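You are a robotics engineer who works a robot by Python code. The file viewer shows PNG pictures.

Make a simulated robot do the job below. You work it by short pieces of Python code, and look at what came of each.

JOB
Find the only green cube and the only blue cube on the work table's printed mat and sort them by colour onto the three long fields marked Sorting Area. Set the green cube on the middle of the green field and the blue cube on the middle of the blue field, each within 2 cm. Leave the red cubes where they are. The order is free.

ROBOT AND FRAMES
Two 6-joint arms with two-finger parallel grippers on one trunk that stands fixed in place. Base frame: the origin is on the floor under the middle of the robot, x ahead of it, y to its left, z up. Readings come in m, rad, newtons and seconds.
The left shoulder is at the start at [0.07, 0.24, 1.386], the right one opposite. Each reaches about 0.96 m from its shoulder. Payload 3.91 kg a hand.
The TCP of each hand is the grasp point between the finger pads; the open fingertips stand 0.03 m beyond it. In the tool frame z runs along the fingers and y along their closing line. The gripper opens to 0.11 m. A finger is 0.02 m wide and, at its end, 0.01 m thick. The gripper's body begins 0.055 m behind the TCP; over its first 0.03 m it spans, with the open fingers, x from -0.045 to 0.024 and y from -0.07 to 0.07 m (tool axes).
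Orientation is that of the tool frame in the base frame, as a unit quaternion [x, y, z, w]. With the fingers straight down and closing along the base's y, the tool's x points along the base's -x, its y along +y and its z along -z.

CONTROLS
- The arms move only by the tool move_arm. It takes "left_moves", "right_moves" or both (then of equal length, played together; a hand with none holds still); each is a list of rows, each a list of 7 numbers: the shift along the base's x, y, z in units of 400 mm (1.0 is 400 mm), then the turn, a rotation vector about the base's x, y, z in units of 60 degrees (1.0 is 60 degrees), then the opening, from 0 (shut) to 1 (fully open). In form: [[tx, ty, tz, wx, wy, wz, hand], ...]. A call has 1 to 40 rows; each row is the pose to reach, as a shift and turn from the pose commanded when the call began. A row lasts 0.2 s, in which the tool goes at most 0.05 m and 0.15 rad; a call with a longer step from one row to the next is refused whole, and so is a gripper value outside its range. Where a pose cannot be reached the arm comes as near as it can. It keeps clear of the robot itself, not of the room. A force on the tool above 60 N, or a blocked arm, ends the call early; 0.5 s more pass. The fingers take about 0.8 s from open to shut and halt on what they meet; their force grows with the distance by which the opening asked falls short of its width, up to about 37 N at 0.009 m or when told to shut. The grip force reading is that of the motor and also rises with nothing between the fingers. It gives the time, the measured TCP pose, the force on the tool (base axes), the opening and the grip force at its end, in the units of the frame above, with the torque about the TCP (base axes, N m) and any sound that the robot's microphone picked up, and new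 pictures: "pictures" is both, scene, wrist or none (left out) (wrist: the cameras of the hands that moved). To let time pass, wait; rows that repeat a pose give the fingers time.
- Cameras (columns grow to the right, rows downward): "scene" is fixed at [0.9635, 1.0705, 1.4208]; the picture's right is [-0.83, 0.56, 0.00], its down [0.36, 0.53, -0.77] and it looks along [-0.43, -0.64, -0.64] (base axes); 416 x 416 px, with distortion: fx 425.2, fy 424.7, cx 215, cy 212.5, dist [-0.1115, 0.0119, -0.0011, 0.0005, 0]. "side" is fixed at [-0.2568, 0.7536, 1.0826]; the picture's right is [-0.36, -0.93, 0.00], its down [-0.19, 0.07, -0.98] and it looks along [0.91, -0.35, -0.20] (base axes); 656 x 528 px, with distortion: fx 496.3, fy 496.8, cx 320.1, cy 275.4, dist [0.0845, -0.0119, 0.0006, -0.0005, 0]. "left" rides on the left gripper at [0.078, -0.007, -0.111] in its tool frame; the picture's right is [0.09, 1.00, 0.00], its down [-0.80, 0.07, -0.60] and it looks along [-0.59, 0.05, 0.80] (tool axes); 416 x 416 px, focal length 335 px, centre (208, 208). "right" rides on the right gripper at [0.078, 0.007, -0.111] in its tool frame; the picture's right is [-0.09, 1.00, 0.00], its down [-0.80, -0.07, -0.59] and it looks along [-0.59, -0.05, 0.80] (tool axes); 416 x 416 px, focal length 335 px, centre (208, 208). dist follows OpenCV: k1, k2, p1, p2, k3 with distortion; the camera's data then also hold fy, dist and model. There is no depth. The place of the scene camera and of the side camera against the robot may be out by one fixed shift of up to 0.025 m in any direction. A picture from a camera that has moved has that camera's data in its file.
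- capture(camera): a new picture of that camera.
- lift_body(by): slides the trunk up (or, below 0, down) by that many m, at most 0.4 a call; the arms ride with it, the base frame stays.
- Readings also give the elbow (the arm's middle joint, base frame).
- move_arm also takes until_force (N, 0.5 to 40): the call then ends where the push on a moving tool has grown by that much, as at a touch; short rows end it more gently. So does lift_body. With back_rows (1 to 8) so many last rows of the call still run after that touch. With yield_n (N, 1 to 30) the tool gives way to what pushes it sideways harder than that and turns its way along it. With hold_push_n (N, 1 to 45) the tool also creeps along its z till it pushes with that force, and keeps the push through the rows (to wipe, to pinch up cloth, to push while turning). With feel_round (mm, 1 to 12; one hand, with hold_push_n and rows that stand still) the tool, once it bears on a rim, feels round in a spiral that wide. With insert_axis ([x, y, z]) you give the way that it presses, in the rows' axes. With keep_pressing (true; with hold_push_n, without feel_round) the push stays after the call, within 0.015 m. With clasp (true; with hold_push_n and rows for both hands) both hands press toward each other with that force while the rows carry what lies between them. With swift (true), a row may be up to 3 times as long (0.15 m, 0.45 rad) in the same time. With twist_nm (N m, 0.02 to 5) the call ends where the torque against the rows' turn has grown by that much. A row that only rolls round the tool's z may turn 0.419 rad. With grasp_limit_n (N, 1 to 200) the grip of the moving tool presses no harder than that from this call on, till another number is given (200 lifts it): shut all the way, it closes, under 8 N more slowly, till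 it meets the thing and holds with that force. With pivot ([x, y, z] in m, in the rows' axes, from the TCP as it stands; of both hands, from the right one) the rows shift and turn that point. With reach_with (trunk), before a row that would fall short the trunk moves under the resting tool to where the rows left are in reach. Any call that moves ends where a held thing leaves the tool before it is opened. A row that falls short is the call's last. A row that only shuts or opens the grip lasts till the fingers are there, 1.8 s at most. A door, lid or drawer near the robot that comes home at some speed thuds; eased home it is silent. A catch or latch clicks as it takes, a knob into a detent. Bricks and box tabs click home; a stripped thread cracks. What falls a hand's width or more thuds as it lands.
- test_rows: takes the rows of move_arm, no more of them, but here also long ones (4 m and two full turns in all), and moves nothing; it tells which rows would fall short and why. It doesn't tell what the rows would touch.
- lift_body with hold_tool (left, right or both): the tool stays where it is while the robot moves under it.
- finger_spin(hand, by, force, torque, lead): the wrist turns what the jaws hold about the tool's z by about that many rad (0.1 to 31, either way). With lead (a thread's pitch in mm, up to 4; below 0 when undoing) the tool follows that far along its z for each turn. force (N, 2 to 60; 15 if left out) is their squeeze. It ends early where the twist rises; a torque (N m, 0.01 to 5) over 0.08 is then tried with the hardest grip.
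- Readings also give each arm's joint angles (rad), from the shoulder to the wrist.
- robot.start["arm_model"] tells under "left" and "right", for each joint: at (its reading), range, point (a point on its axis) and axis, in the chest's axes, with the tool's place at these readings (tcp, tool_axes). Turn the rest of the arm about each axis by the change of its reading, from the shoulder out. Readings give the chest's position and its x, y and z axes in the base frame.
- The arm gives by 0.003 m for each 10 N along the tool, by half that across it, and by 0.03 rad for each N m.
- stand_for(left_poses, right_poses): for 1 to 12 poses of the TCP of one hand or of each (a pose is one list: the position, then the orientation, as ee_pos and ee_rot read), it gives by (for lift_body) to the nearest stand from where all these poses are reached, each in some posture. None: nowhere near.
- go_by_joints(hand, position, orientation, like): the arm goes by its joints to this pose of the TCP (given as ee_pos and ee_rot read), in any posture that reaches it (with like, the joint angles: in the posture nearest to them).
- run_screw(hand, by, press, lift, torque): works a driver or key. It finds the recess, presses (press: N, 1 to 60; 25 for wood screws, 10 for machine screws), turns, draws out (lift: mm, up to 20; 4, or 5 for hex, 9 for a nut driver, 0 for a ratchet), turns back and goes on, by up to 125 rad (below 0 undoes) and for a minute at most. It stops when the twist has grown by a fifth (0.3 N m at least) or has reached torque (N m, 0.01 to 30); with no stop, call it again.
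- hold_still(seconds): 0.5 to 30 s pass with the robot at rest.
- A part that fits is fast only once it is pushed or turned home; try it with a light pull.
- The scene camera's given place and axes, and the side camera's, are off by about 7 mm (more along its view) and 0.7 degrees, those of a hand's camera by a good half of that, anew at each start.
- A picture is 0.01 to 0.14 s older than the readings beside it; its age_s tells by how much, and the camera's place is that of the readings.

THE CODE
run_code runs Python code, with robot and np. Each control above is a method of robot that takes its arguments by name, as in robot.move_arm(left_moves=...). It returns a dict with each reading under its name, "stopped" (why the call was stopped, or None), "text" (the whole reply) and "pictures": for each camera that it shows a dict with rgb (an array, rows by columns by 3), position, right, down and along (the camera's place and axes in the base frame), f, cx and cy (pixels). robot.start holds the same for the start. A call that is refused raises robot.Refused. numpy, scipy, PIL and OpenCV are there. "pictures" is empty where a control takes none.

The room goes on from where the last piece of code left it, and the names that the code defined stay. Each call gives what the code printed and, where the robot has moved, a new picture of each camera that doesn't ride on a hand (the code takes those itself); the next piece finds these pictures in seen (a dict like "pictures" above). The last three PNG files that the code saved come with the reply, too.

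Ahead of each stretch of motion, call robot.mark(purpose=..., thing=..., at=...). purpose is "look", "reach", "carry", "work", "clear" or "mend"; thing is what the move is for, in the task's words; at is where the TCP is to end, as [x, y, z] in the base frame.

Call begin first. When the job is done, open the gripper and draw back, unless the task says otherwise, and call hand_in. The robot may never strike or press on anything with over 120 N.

Request:
begin()

```text
The code runs in /workdir/runs/start0.
clock: 0.0
left_ee_pos: [0.3174, 0.4299, 0.9668]
left_ee_rot: [0.0, 1.0, -0.001, -0.001]
left_wrist_force: [0.0, -0.3, -1.4]
left_ft_torque: [0.0, -0.02, 0.0]
left_gripper_width: 0.1099
left_gripper_force: 0.0
left_joint angles: [-0.461, 1.105, 0.0, 2.21, 0.935, -1.454, 0.565]
left_elbow: [0.006, 0.6043, 1.2132]
right_ee_pos: [0.5989, -0.2389, 0.9589]
right_ee_rot: [0.0, 1.0, -0.001, -0.001]
right_wrist_force: [-0.3, -0.2, 0.3]
right_ft_torque: [-0.02, -0.01, 0.02]
right_gripper_width: 0.1101
right_gripper_force: 0.2
right_joint angles: [0.433, 0.0, 0.0, 1.555, 0.0, -1.988, 0.0]
right_elbow: [0.2583, -0.24, 1.0228]
trunk travel left (down, up): [-0.881, 0.059]
chest position: [0.003, 0.0031, 1.3854]
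chest axes: [[1.0, 0.0, -0.0021], [0.0, 1.0, -0.0013], [0.0021, 0.0013, 1.0]]
at 0 s; pictures: scene, side
```

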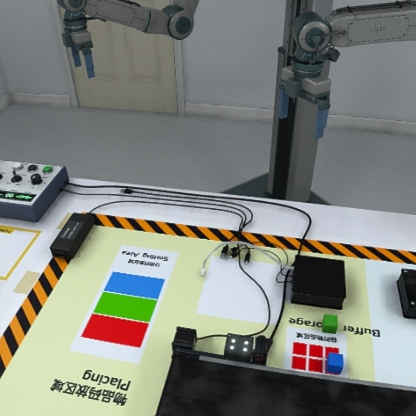

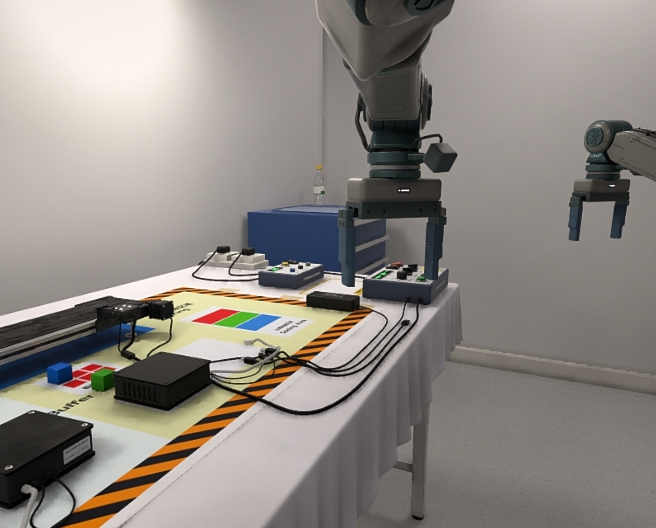

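```python
import cv2
from PIL import Image
print(robot.start.keys())
P=robot.start['pictures']
for k,v in P.items():
    print(k,{a:b for a,b in v.items() if a!='rgb'})
print(robot.start['arm_model'])
def save(a,name,box=None,s=3):
    im=Image.fromarray(a)
    if box: im=im.crop(box)
    im=im.resize((im.width*s,im.height*s),Image.BICUBIC); im.save(name)
save(P['scene']['rgb'],'a.png',s=3)
save(P['side']['rgb'],'b.png',box=(0,240,400,480),s=4)
r=robot.capture(camera='left')
print(r.keys())
L0=r['pictures']['left']
print({a:b for a,b in L0.items() if a!='rgb'})
save(L0['rgb'],'c.png',s=2)
```

```text
dict_keys(['stopped', 'text', 'clock', 'left_ee_pos', 'left_ee_rot', 'left_wrist_force', 'left_ft_torque', 'left_gripper_width', 'left_gripper_force', 'left_joint angles', 'left_elbow', 'right_ee_pos', 'right_ee_rot', 'right_wrist_force', 'right_ft_torque', 'right_gripper_width', 'right_gripper_force', 'right_joint angles', 'right_elbow', 'trunk travel left (down, up)', 'chest position', 'chest axes', 'pictures', 'arm_model'])
scene {'position': array([0.9635, 1.0705, 1.4208]), 'right': array([-0.8281,  0.5606,  0.    ]), 'down': array([ 0.3583,  0.5293, -0.7691]), 'along': array([-0.4311, -0.6369, -0.6392]), 'f': 425.2, 'cx': 215.0, 'cy': 212.5, 'fy': 424.7, 'dist': array([-0.1115,  0.0119, -0.0011,  0.0005,  0.    ]), 'model': 'radial', 'age_s': 0.141}
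right {'position': array([ 0.5209, -0.2308,  1.0702]), 'right': array([ 8.830e-02,  9.961e-01, -6.000e-04]), 'down': array([ 0.8019, -0.0707,  0.5932]), 'along': array([ 0.5908, -0.0529, -0.8051]), 'f': 335.2, 'cx': 208.0, 'cy': 208.0, 'age_s': 0.118}
left {'position': array([0.2387, 0.4241, 1.0787]), 'right': array([-8.95e-02,  9.96e-01, -2.00e-04]), 'down': array([0.8013, 0.0722, 0.5939]), 'along': array([ 0.5915,  0.053 , -0.8045]), 'f': 335.2, 'cx': 208.0, 'cy': 208.0, 'age_s': 0.128}
side {'position': array([-0.2568,  0.7536,  1.0826]), 'right': array([-0.3597, -0.9331,  0.    ]), 'down': array([-0.1904,  0.0734, -0.979 ]), 'along': array([ 0.9135, -0.3521, -0.204 ]), 'f': 496.3, 'cx': 320.1, 'cy': 275.4, 'fy': 496.8, 'dist': array([ 0.0845, -0.0119,  0.0006, -0.0005,  0.    ]), 'model': 'radial', 'age_s': 0.12}
{'left': {'at': [-0.46007, 1.1041, 0.0, 2.20871, 0.93619, -1.45316, 0.56514], 'range': [[-1.15192, 2.96706], [-0.40143, 2.56563], [0.0, 0.0], [0.03491, 2.51327], [-2.86234, 2.86234], [-2.00713, 2.00713], [-3.00197, 3.00197]], 'point': [[0.0671, 0.1641, 0.001], [0.0671, 0.2383, 0.0011], [0.0426, 0.3482, -0.0484], [0.0035, 0.6046, -0.1727], [0.1076, 0.5578, -0.1977], [0.313, 0.4276, -0.226], [0.3132, 0.4277, -0.281]], 'axis': [[0.0, -1.0, -0.0013], [0.8969, 0.0006, -0.4422], [0.0, 0.0, 0.0], [-0.3949, -0.4489, -0.8016], [-0.839, 0.5317, 0.1155], [-0.5356, -0.8445, -0.0029], [-0.0031, -0.0015, 1.0]], 'slides': [False, False, False, False, False, False, False], 'tcp': [0.3136, 0.4279, -0.416], 'tool_axes': [[-1.0, 0.0001, -0.0031], [0.0001, 1.0, 0.0015], [0.0031, 0.0015, -1.0]]}, 'right': {'at': [0.43284, 0.0007, 0.0, 1.55544, 0.00087, -1.98723, 0.00017], 'range': [[-1.15192, 2.96706], [-0.40143, 2.56563], [0.0, 0.0], [0.03491, 2.51327], [-2.86234, 2.86234], [-2.00713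, 2.00713], [-3.00197, 3.00197]], 'point': [[0.0671, -0.1675, 0.0006], [0.0671, -0.2417, 0.0005], [0.1189, -0.2417, -0.111], [0.258, -0.2416, -0.3629], [0.3713, -0.2416, -0.3342], [0.5949, -0.2417, -0.2345], [0.5951, -0.2417, -0.2895]], 'axis': [[0.0, -1.0, -0.0013], [-0.9069, 0.0005, -0.4214], [0.0, 0.0, 0.0], [-0.0003, -1.0, -0.0006], [0.9133, -0.0005, 0.4073], [0.0, -1.0, -0.0014], [0.0031, 0.0014, -1.0]], 'slides': [False, False, False, False, False, False, False], 'tcp': [0.5955, -0.2415, -0.4245], 'tool_axes': [[-1.0, 0.0001, -0.0031], [0.0001, 1.0, 0.0014], [0.0031, 0.0014, -1.0]]}}
dict_keys(['stopped', 'text', 'taken', 'pictures'])
{'position': array([0.2387, 0.4241, 1.0787]), 'right': array([-8.95e-02,  9.96e-01, -2.00e-04]), 'down': array([0.8013, 0.0722, 0.5939]), 'along': array([ 0.5915,  0.053 , -0.8045]), 'f': 335.2, 'cx': 208.0, 'cy': 208.0, 'age_s': 0.128}
at 0 s; pictures: a.png, b.png, c.png
```

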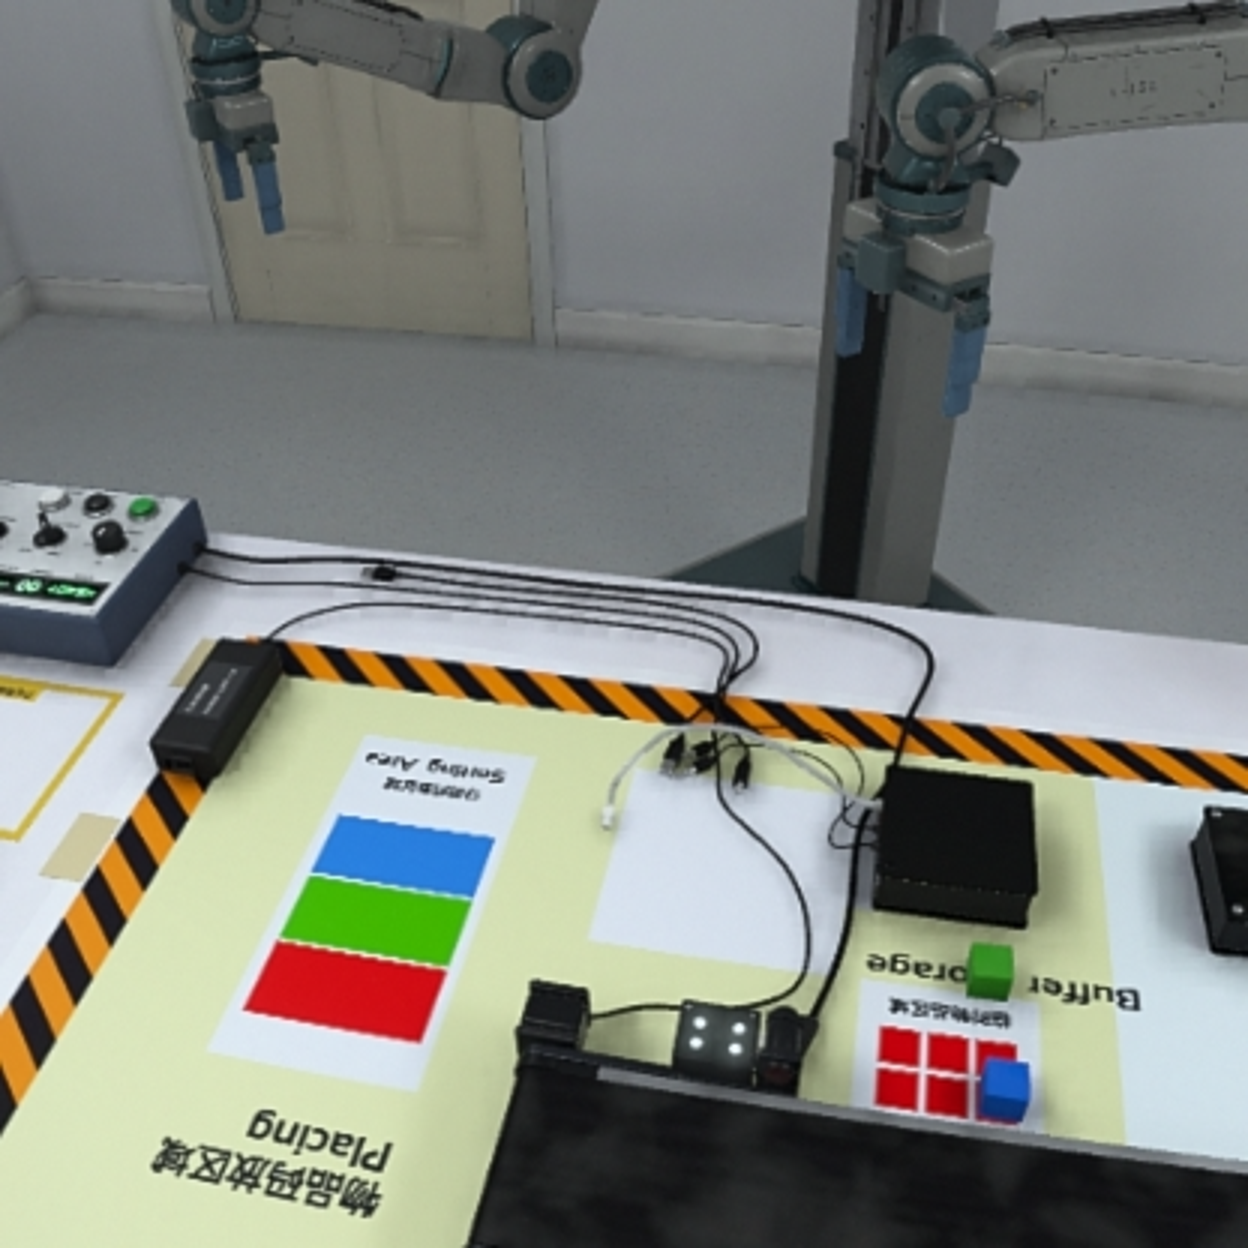

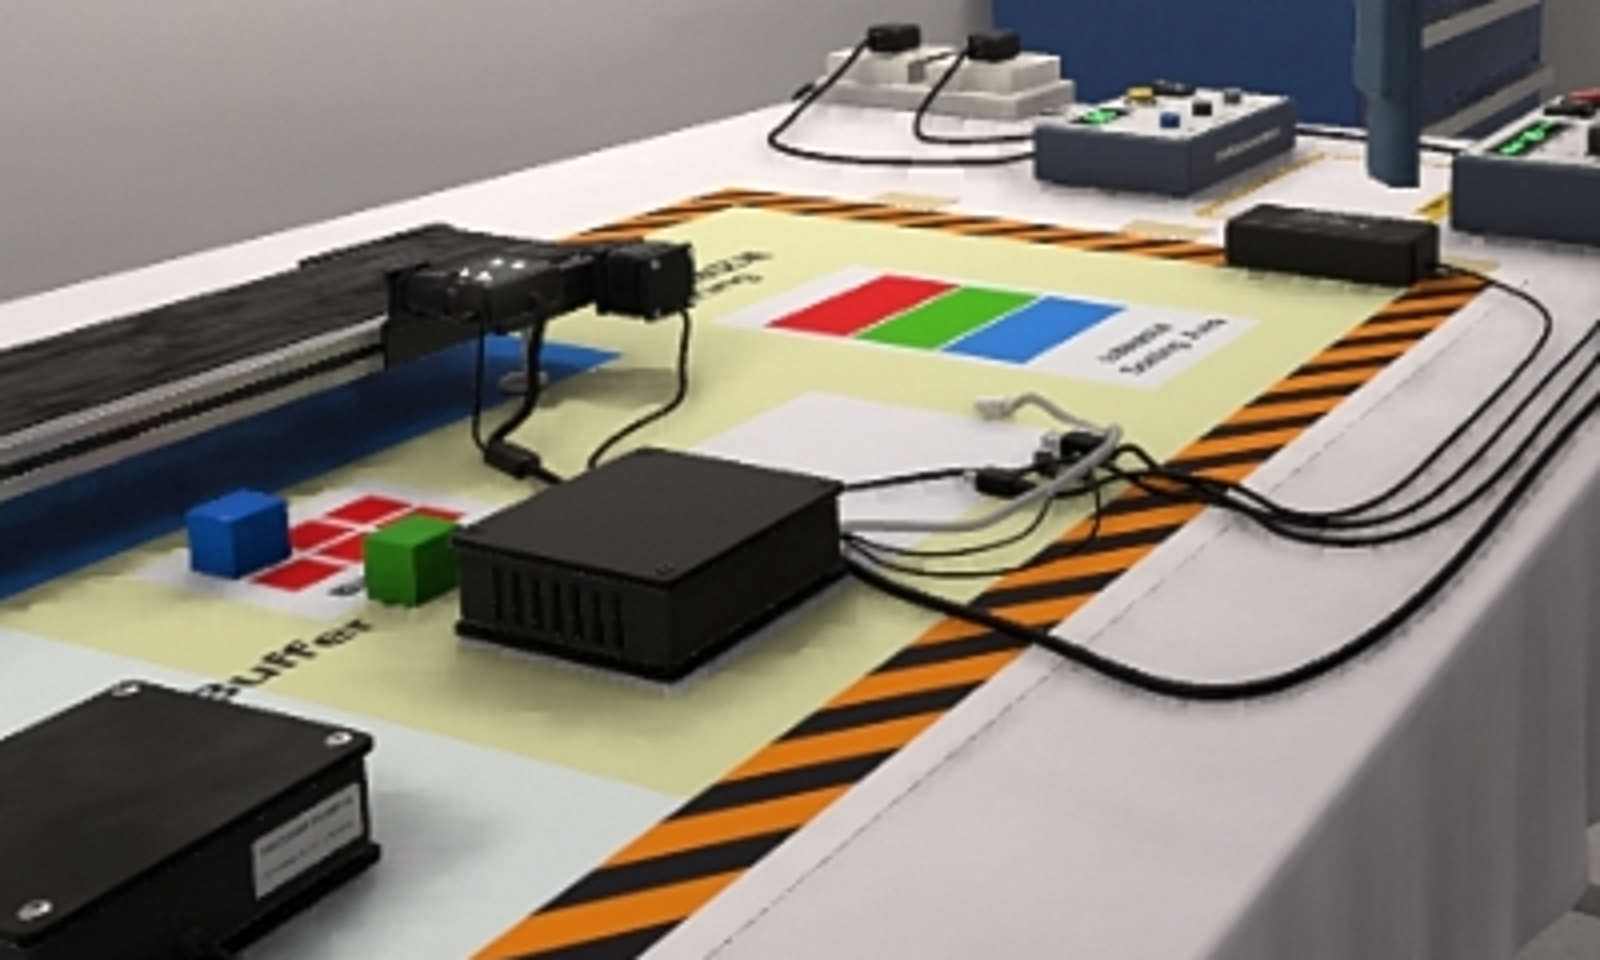

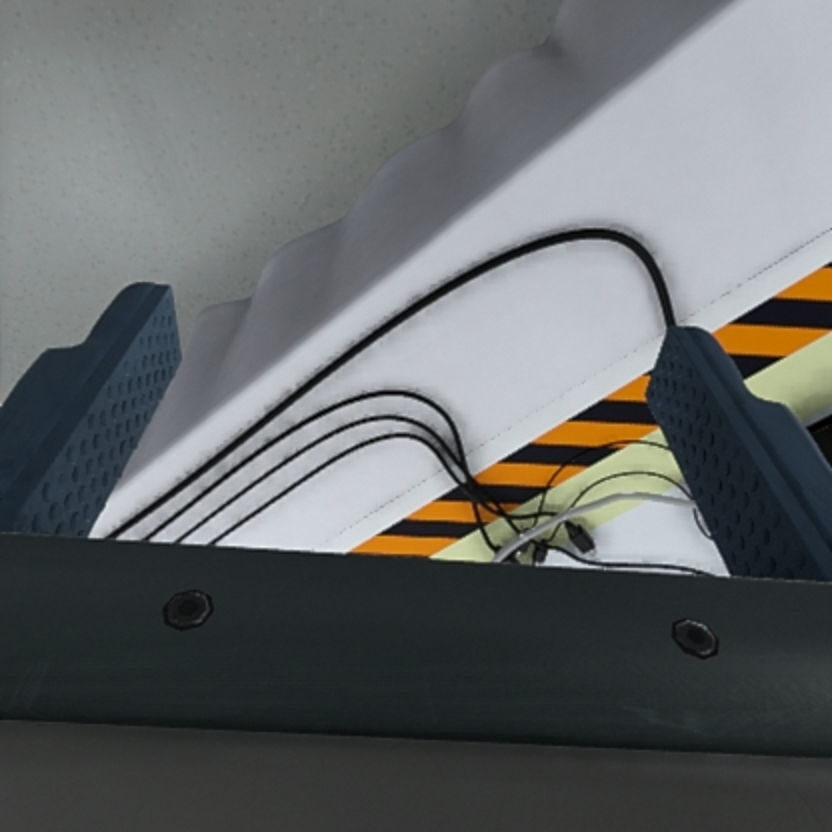

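```python
def crop(a,name,box,s):
    im=Image.fromarray(a).crop(box); im=im.resize((im.width*s,im.height*s),Image.BICUBIC); im.save(name)
# average several pictures to reduce grain
def avg(cam,n=6):
    ps=[robot.capture(camera=cam)['pictures'][cam] for _ in range(n)]
    d=dict(ps[0]); d['rgb']=np.mean([p['rgb'].astype(float) for p in ps],0).round().astype(np.uint8); return d
SC=avg('scene'); SD=avg('side')
crop(SC['rgb'],'a.png',(280,300,360,380),12)
crop(SD['rgb'],'b.png',(35,345,135,405),12)
save(P['right']['rgb'],'c.png',s=2)
```

```text
at 0 s; pictures: a.png, b.png, c.png
```

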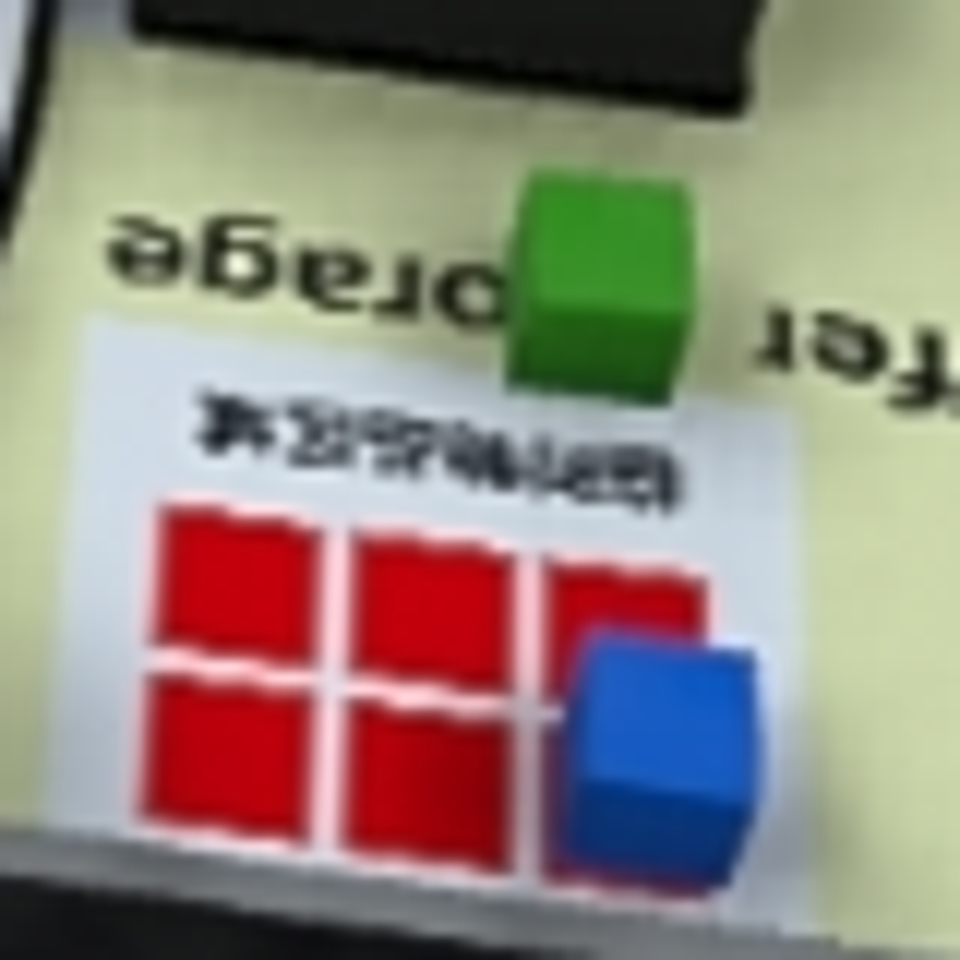

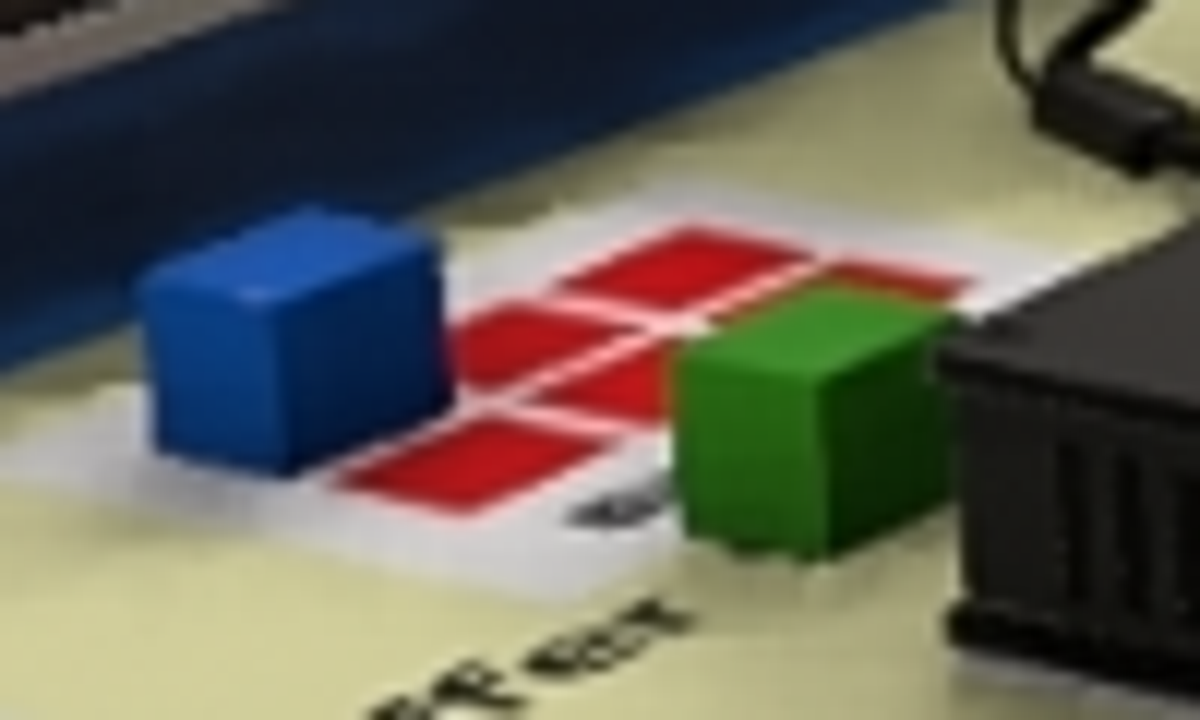

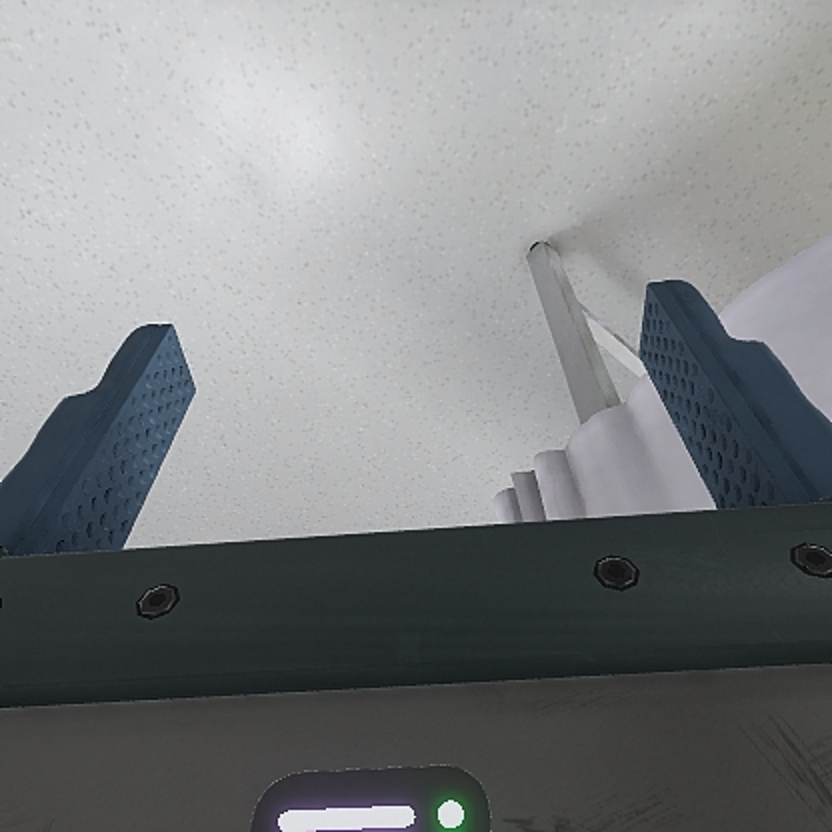

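```python
crop(SC['rgb'],'a.png',(65,240,185,370),9)
crop(SD['rgb'],'b.png',(170,295,320,345),10)
im1=Image.fromarray(SC['rgb']).crop((265,70,345,150)).resize((640,640),Image.BICUBIC)
im2=Image.fromarray(SC['rgb']).crop((45,10,125,90)).resize((640,640),Image.BICUBIC)
im3=Image.fromarray(SD['rgb']).crop((330,170,458,298)).resize((640,640),Image.BICUBIC)
im4=Image.fromarray(SD['rgb']).crop((560,170,640,250)).resize((640,640),Image.BICUBIC)
W=Image.new('RGB',(1280,1280)); W.paste(im1,(0,0));W.paste(im2,(640,0));W.paste(im3,(0,640));W.paste(im4,(640,640));W.save('c.png')
```

```text
at 0 s; pictures: a.png, b.png, c.png
```

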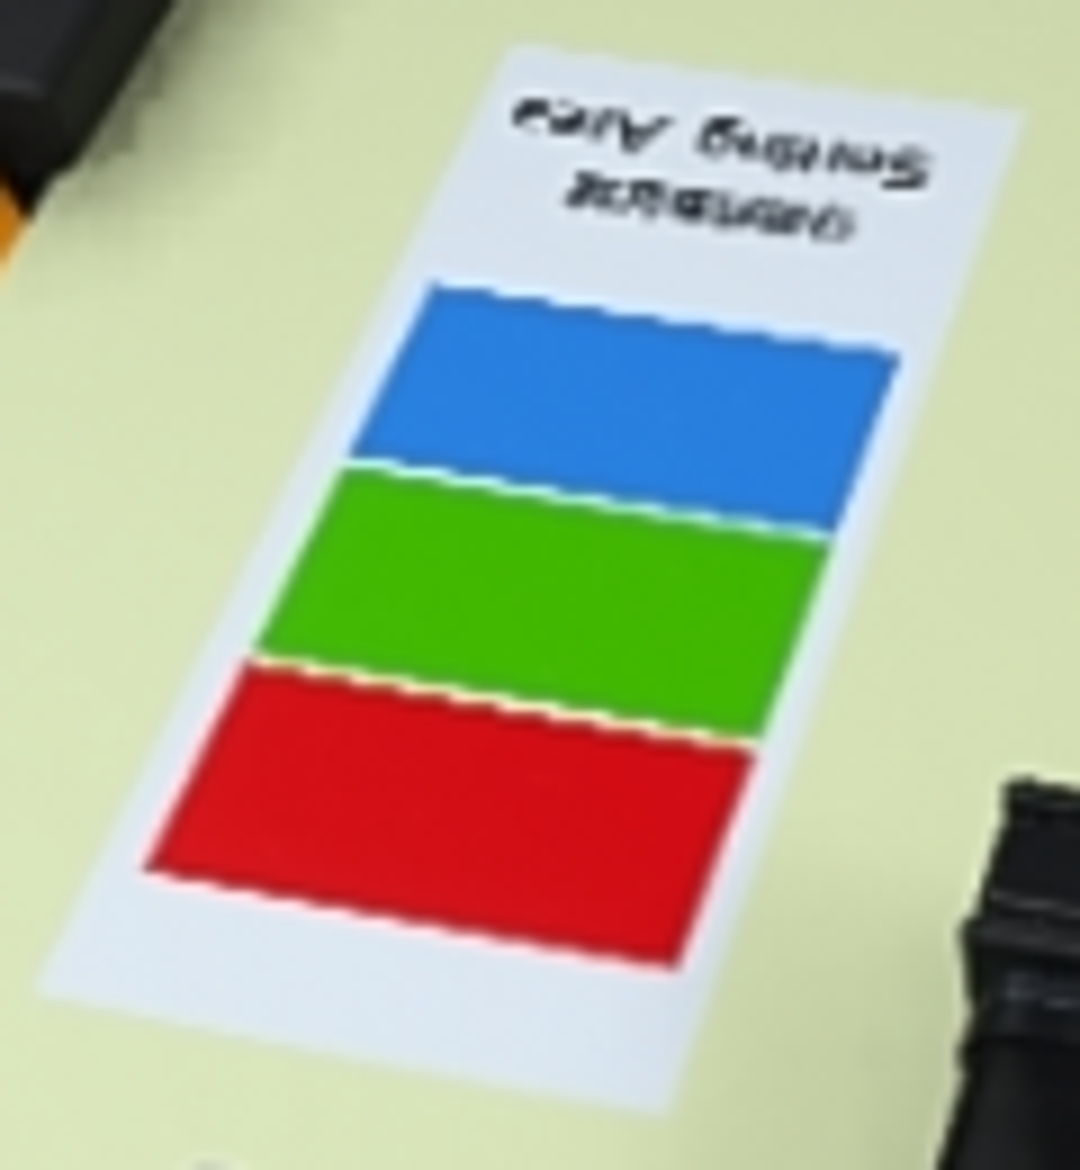

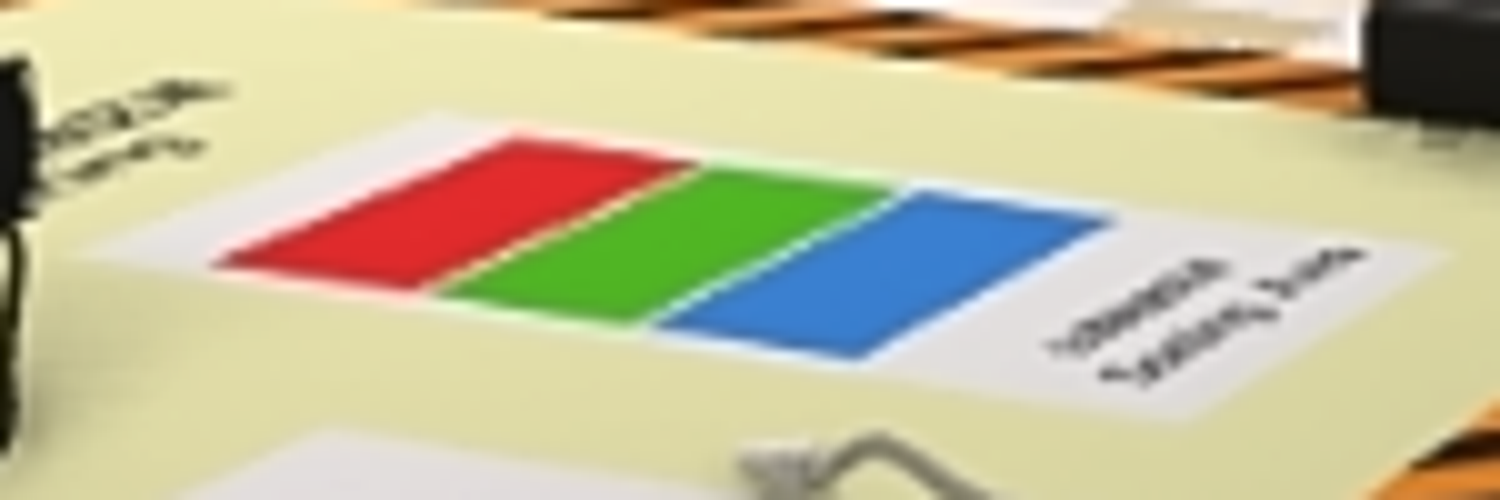

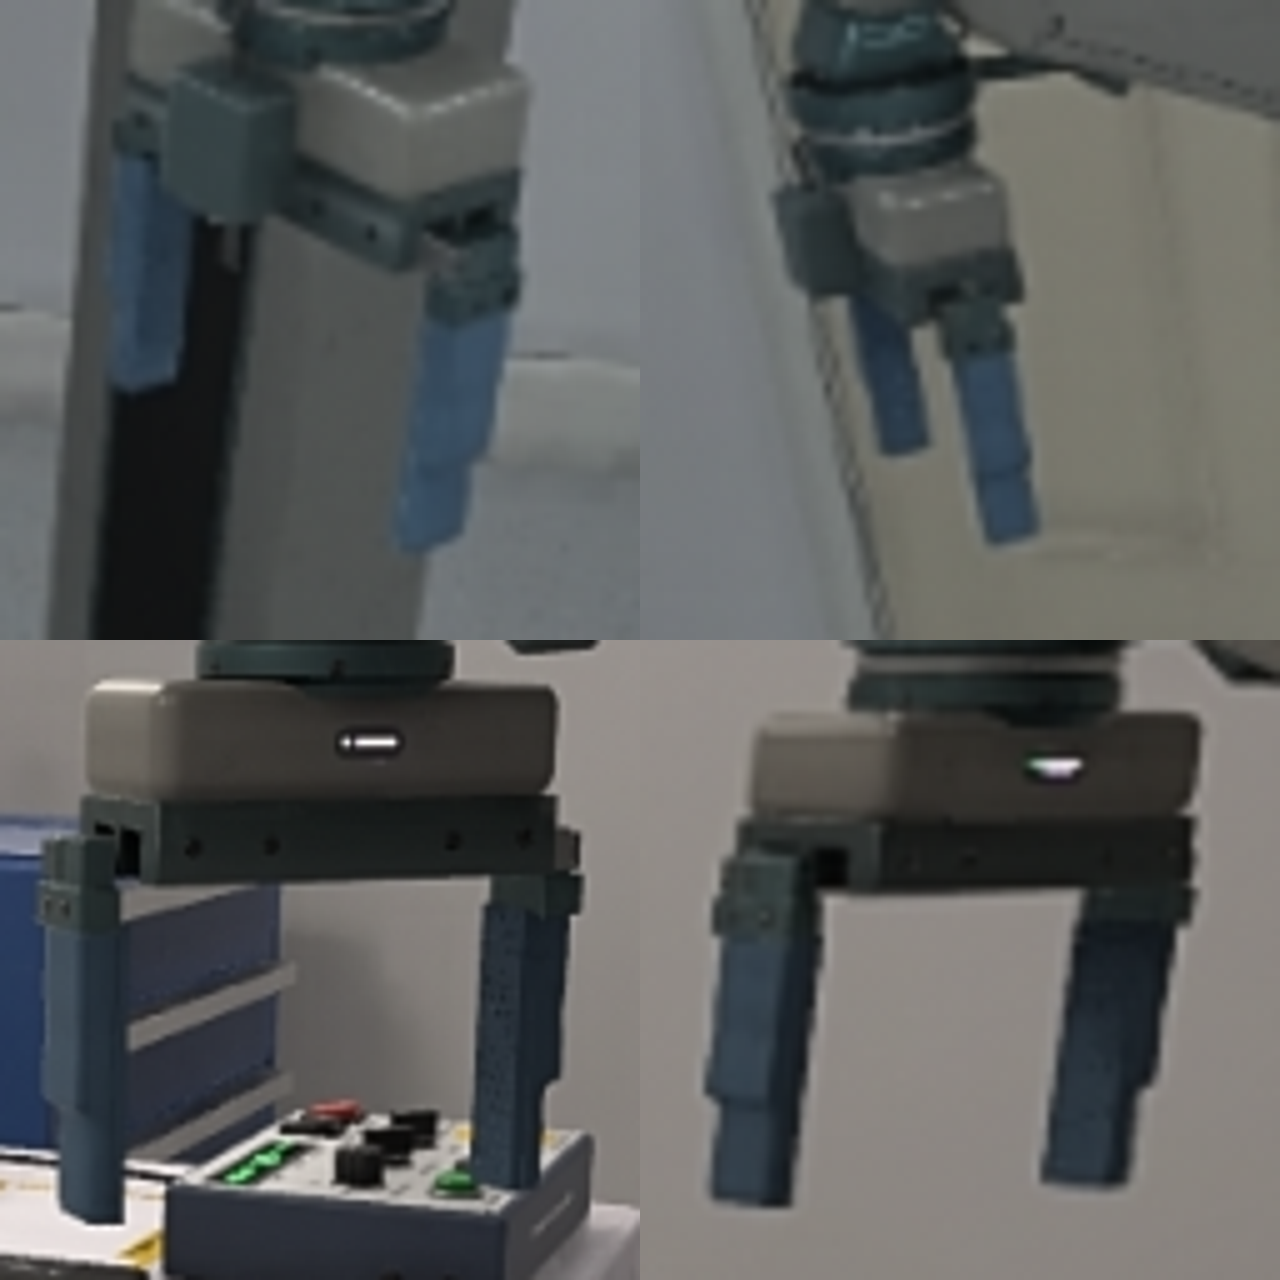

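```python
from scipy.optimize import least_squares
from scipy.spatial.transform import Rotation as Rot
np.set_printoptions(precision=4,suppress=True,linewidth=150)
def camR(c): return np.array([c['right'],c['down'],c['along']])
def adj(c,d):
    c=dict(c); R=Rot.from_rotvec(d[3:6]).as_matrix()
    c['position']=np.array(c['position'])+d[:3]
    for k in('right','down','along'): c[k]=R@np.array(c[k])
    return c
def proj(c,X):
    X=np.atleast_2d(X); p=(X-c['position'])@camR(c).T
    x=p[:,0]/p[:,2]; y=p[:,1]/p[:,2]
    if 'dist' in c:
        k1,k2,p1,p2,k3=c['dist']; r2=x*x+y*y; g=1+k1*r2+k2*r2**2+k3*r2**3
        x,y=x*g+2*p1*x*y+p2*(r2+2*x*x), y*g+p1*(r2+2*y*y)+2*p2*x*y
    return np.c_[c['f']*x+c['cx'],c.get('fy',c['f'])*y+c['cy']]
def ray(c,uv):
    K=np.array([[c['f'],0,c['cx']],[0,c.get('fy',c['f']),c['cy']],[0,0,1]])
    q=cv2.undistortPoints(np.array([[uv]],float),K,np.array(c.get('dist',np.zeros(5)),float))[0,0]
    d=camR(c).T@np.r_[q,1]; return d/np.linalg.norm(d)
def onz(c,uv,z):
    d=ray(c,uv); return c['position']+d*(z-c['position'][2])/d[2]
def tri(obs):
    A=np.zeros((3,3));b=np.zeros(3)
    for c,uv in obs:
        d=ray(c,uv);M=np.eye(3)-np.outer(d,d);A+=M;b+=M@c['position']
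    return np.linalg.solve(A,b)
def px(l,o,s): return np.array(l,float)/s+np.array(o)
f_sc=px([(432,283),(901,354),(835,532),(349,455),(343,466),(831,544),(762,740),(253,650),(247,661),(756,753),(679,970),(142,869),(510,42),(1027,112),(668,1115),(36,992)],(65,240),9)
f_sd=px([(1118,218),(860,360),(648,327),(918,189),(900,189),(630,326),(435,294),(712,165),(700,163),(415,292),(210,265),(515,136),(1458,252),(1190,422),(72,254),(440,110)],(170,295),10)
# buffer print
f_sc=np.r_[f_sc,px([(160,505),(710,578),(140,820),(795,408)],(280,300),12)]
f_sd=np.r_[f_sd,px([(978,282),(465,517),(692,226),(560,603)],(35,345),12)]
g_sc=px([(528,172),(688,180),(696,316),(527,305)],(280,300),12); g_sd=px([(965,315),(815,385),(672,350),(830,283)],(35,345),12)
b_sc=px([(592,635),(755,652),(760,795),(590,780)],(280,300),12); b_sd=px([(440,238),(275,312),(137,285),(312,207)],(35,345),12)
S=robot.start
tips=np.array([np.array(S[h+'_ee_pos'])+[0,s*0.06,-0.03] for h in('left','right') for s in(1,-1)])
t_sc=np.r_[px([(430,538),(145,378)],(265,70),8),px([(372,535),(263,447)],(45,10),8)]
t_sd=np.r_[px([(92,576),(505,545)],(330,170),5),px([(112,560),(445,543)],(560,170),8)]
print(proj(SC,tips)-t_sc, proj(SD,tips)-t_sd)
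print('raw'); 
for a,b in zip(np.r_[f_sc,g_sc,b_sc],np.r_[f_sd,g_sd,b_sd]): print(tri([(SC,a),(SD,b)]))
def cube_top(p,z,s):
    c,sn=np.cos(p[2]),np.sin(p[2]);R=np.array([[c,-sn],[sn,c]])
    q=np.array([[1,-1],[-1,-1],[-1,1],[1,1]])*s/2@R.T+p[:2]
    return np.c_[q,np.full(4,z+s)]
n=len(f_sc)
def res(x):
    c1=adj(SC,x[:6]);c2=adj(SD,x[6:12]);z=x[12];s=x[13]
    F=np.c_[x[20:20+2*n].reshape(-1,2),np.full(n,z)]
    G=cube_top(x[14:17],z,s);B=cube_top(x[17:20],z,s)
    r=[(proj(c1,F)-f_sc)/.5,(proj(c2,F)-f_sd)/.6,(proj(c1,G)-g_sc)/.6,(proj(c2,G)-g_sd)/.6,(proj(c1,B)-b_sc)/.6,(proj(c2,B)-b_sd)/.6,(proj(c1,tips)-t_sc)/.7,(proj(c2,tips)-t_sd)/.7,x[:3]/.012,x[3:6]/.01,x[6:9]/.012,x[9:12]/.01]
    return np.concatenate([np.ravel(a) for a in r])
F0=np.array([tri([(SC,a),(SD,b)]) for a,b in zip(f_sc,f_sd)])
G0=tri([(SC,g_sc.mean(0)),(SD,g_sd.mean(0))]);B0=tri([(SC,b_sc.mean(0)),(SD,b_sd.mean(0))])
x0=np.r_[np.zeros(12),F0[:,2].mean(),.03,G0[:2],-.6,B0[:2],-.6,F0[:,:2].ravel()]
o=least_squares(res,x0);x=o.x
sd=np.sqrt(np.diag(np.linalg.inv(o.jac.T@o.jac)))
print(o.cost,len(o.fun));print(x[:20]);print(sd[:20])
F=x[20:].reshape(-1,2);print(F);print('blue',F[:4].mean(0),'green',F[4:8].mean(0))
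SCa=adj(SC,x[:6]);SDa=adj(SD,x[6:12]);X1=x.copy()
```

```text
[[-11.4437   1.9419]
 [-10.0158   1.3831]
 [ -7.2105  -0.0317]
 [ -6.3242  -0.3246]] [[ 2.0168  0.9947]
 [-1.4302  0.2102]
 [-4.6497 -0.4296]
 [-5.5349 -1.006 ]]
raw
[0.8019 0.4424 0.7538]
[0.7203 0.5234 0.7543]
[0.758  0.5606 0.7544]
[0.8395 0.4803 0.7542]
[0.842  0.4835 0.7543]
[0.7604 0.5636 0.7545]
[0.7974 0.5998 0.7542]
[0.879  0.5201 0.7541]
[0.8812 0.5225 0.7543]
[0.8002 0.6031 0.7547]
[0.8378 0.6416 0.7547]
[0.9201 0.5598 0.7544]
[0.7515 0.3773 0.7531]
[0.656  0.4716 0.7545]
[0.8546 0.6696 0.7555]
[0.9492 0.5741 0.7541]
[0.6047 0.7887 0.7578]
[0.5464 0.8464 0.7585]
[0.6425 0.8264 0.7578]
[0.5137 0.8332 0.7589]
[0.5308 0.7872 0.7816]
[0.5123 0.8033 0.7826]
[0.5299 0.8208 0.7827]
[0.5486 0.8039 0.7815]
[0.5823 0.8507 0.7826]
[0.565  0.8669 0.7822]
[0.5814 0.8836 0.7824]
[0.5995 0.8671 0.7831]
14.491046395498545 140
[ 0.0175 -0.0143 -0.0055 -0.0055 -0.0057 -0.0026  0.0167 -0.0124 -0.0082 -0.0061 -0.0013  0.0045  0.7506  0.024   0.5502  0.7902 -0.7742  0.6015
  0.8534 -0.7814]
[0.007  0.0028 0.0036 0.0029 0.0048 0.0037 0.0027 0.0014 0.0016 0.0018 0.0024 0.0019 0.0016 0.0003 0.0025 0.0019 0.0237 0.0028 0.0022 0.0224]
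[[0.8222 0.4295]
 [0.7408 0.5104]
 [0.7784 0.5476]
 [0.8596 0.4673]
 [0.8622 0.4702]
 [0.7808 0.5505]
 [0.8177 0.5872]
 [0.899  0.507 ]
 [0.9013 0.5092]
 [0.8205 0.5902]
 [0.858  0.6286]
 [0.9401 0.5466]
 [0.7719 0.3646]
 [0.6765 0.4585]
 [0.8748 0.6564]
 [0.9691 0.5616]
 [0.6246 0.7749]
 [0.566  0.8326]
 [0.6623 0.8127]
 [0.5333 0.8194]]
blue [0.8002 0.4887] green [0.8399 0.5287]
at 0 s; pictures: none, as the robot has not moved
```

```python
crop(SC['rgb'],'a.png',(150,230,416,416),5)
crop(SD['rgb'],'b.png',(0,280,230,420),6)
print(proj(SDa,L0['position']))
def pose(p,yaw,tilt):
    R=Rot.from_euler('z',yaw,degrees=True)*Rot.from_euler('y',-tilt,degrees=True)*Rot.from_quat([0,1,0,0])
    return np.array(p,float),R
def pl(p,yaw,tilt):
    p,R=pose(p,yaw,tilt);return list(map(float,np.r_[p,R.as_quat()]))
print(pose([0,0,0],45,30)[1].as_matrix())
for tilt in (20,25,30,35,40):
  for y2 in (45,25):
    ps=[pl([.55,.79,.78],45,tilt),pl([.6015,.853,.78],45,tilt),pl([.8,.489,.78],y2,tilt),pl([.84,.529,.78],y2,tilt)]
    r=robot.stand_for(left_poses=ps);print(tilt,y2,r['text'])
```

```text
[[435.2176 169.4917]]
[[-0.6124 -0.7071  0.3536]
 [-0.6124  0.7071  0.3536]
 [-0.5     0.     -0.866 ]]
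20 45 by: None
20 25 by: None
25 45 by: None
25 25 by: None
30 45 by: None
30 25 by: -0.4
35 45 by: -0.4
35 25 by: -0.4
40 45 by: -0.4
40 25 by: -0.4
at 0 s; pictures: scene, side, a.png, b.png
```

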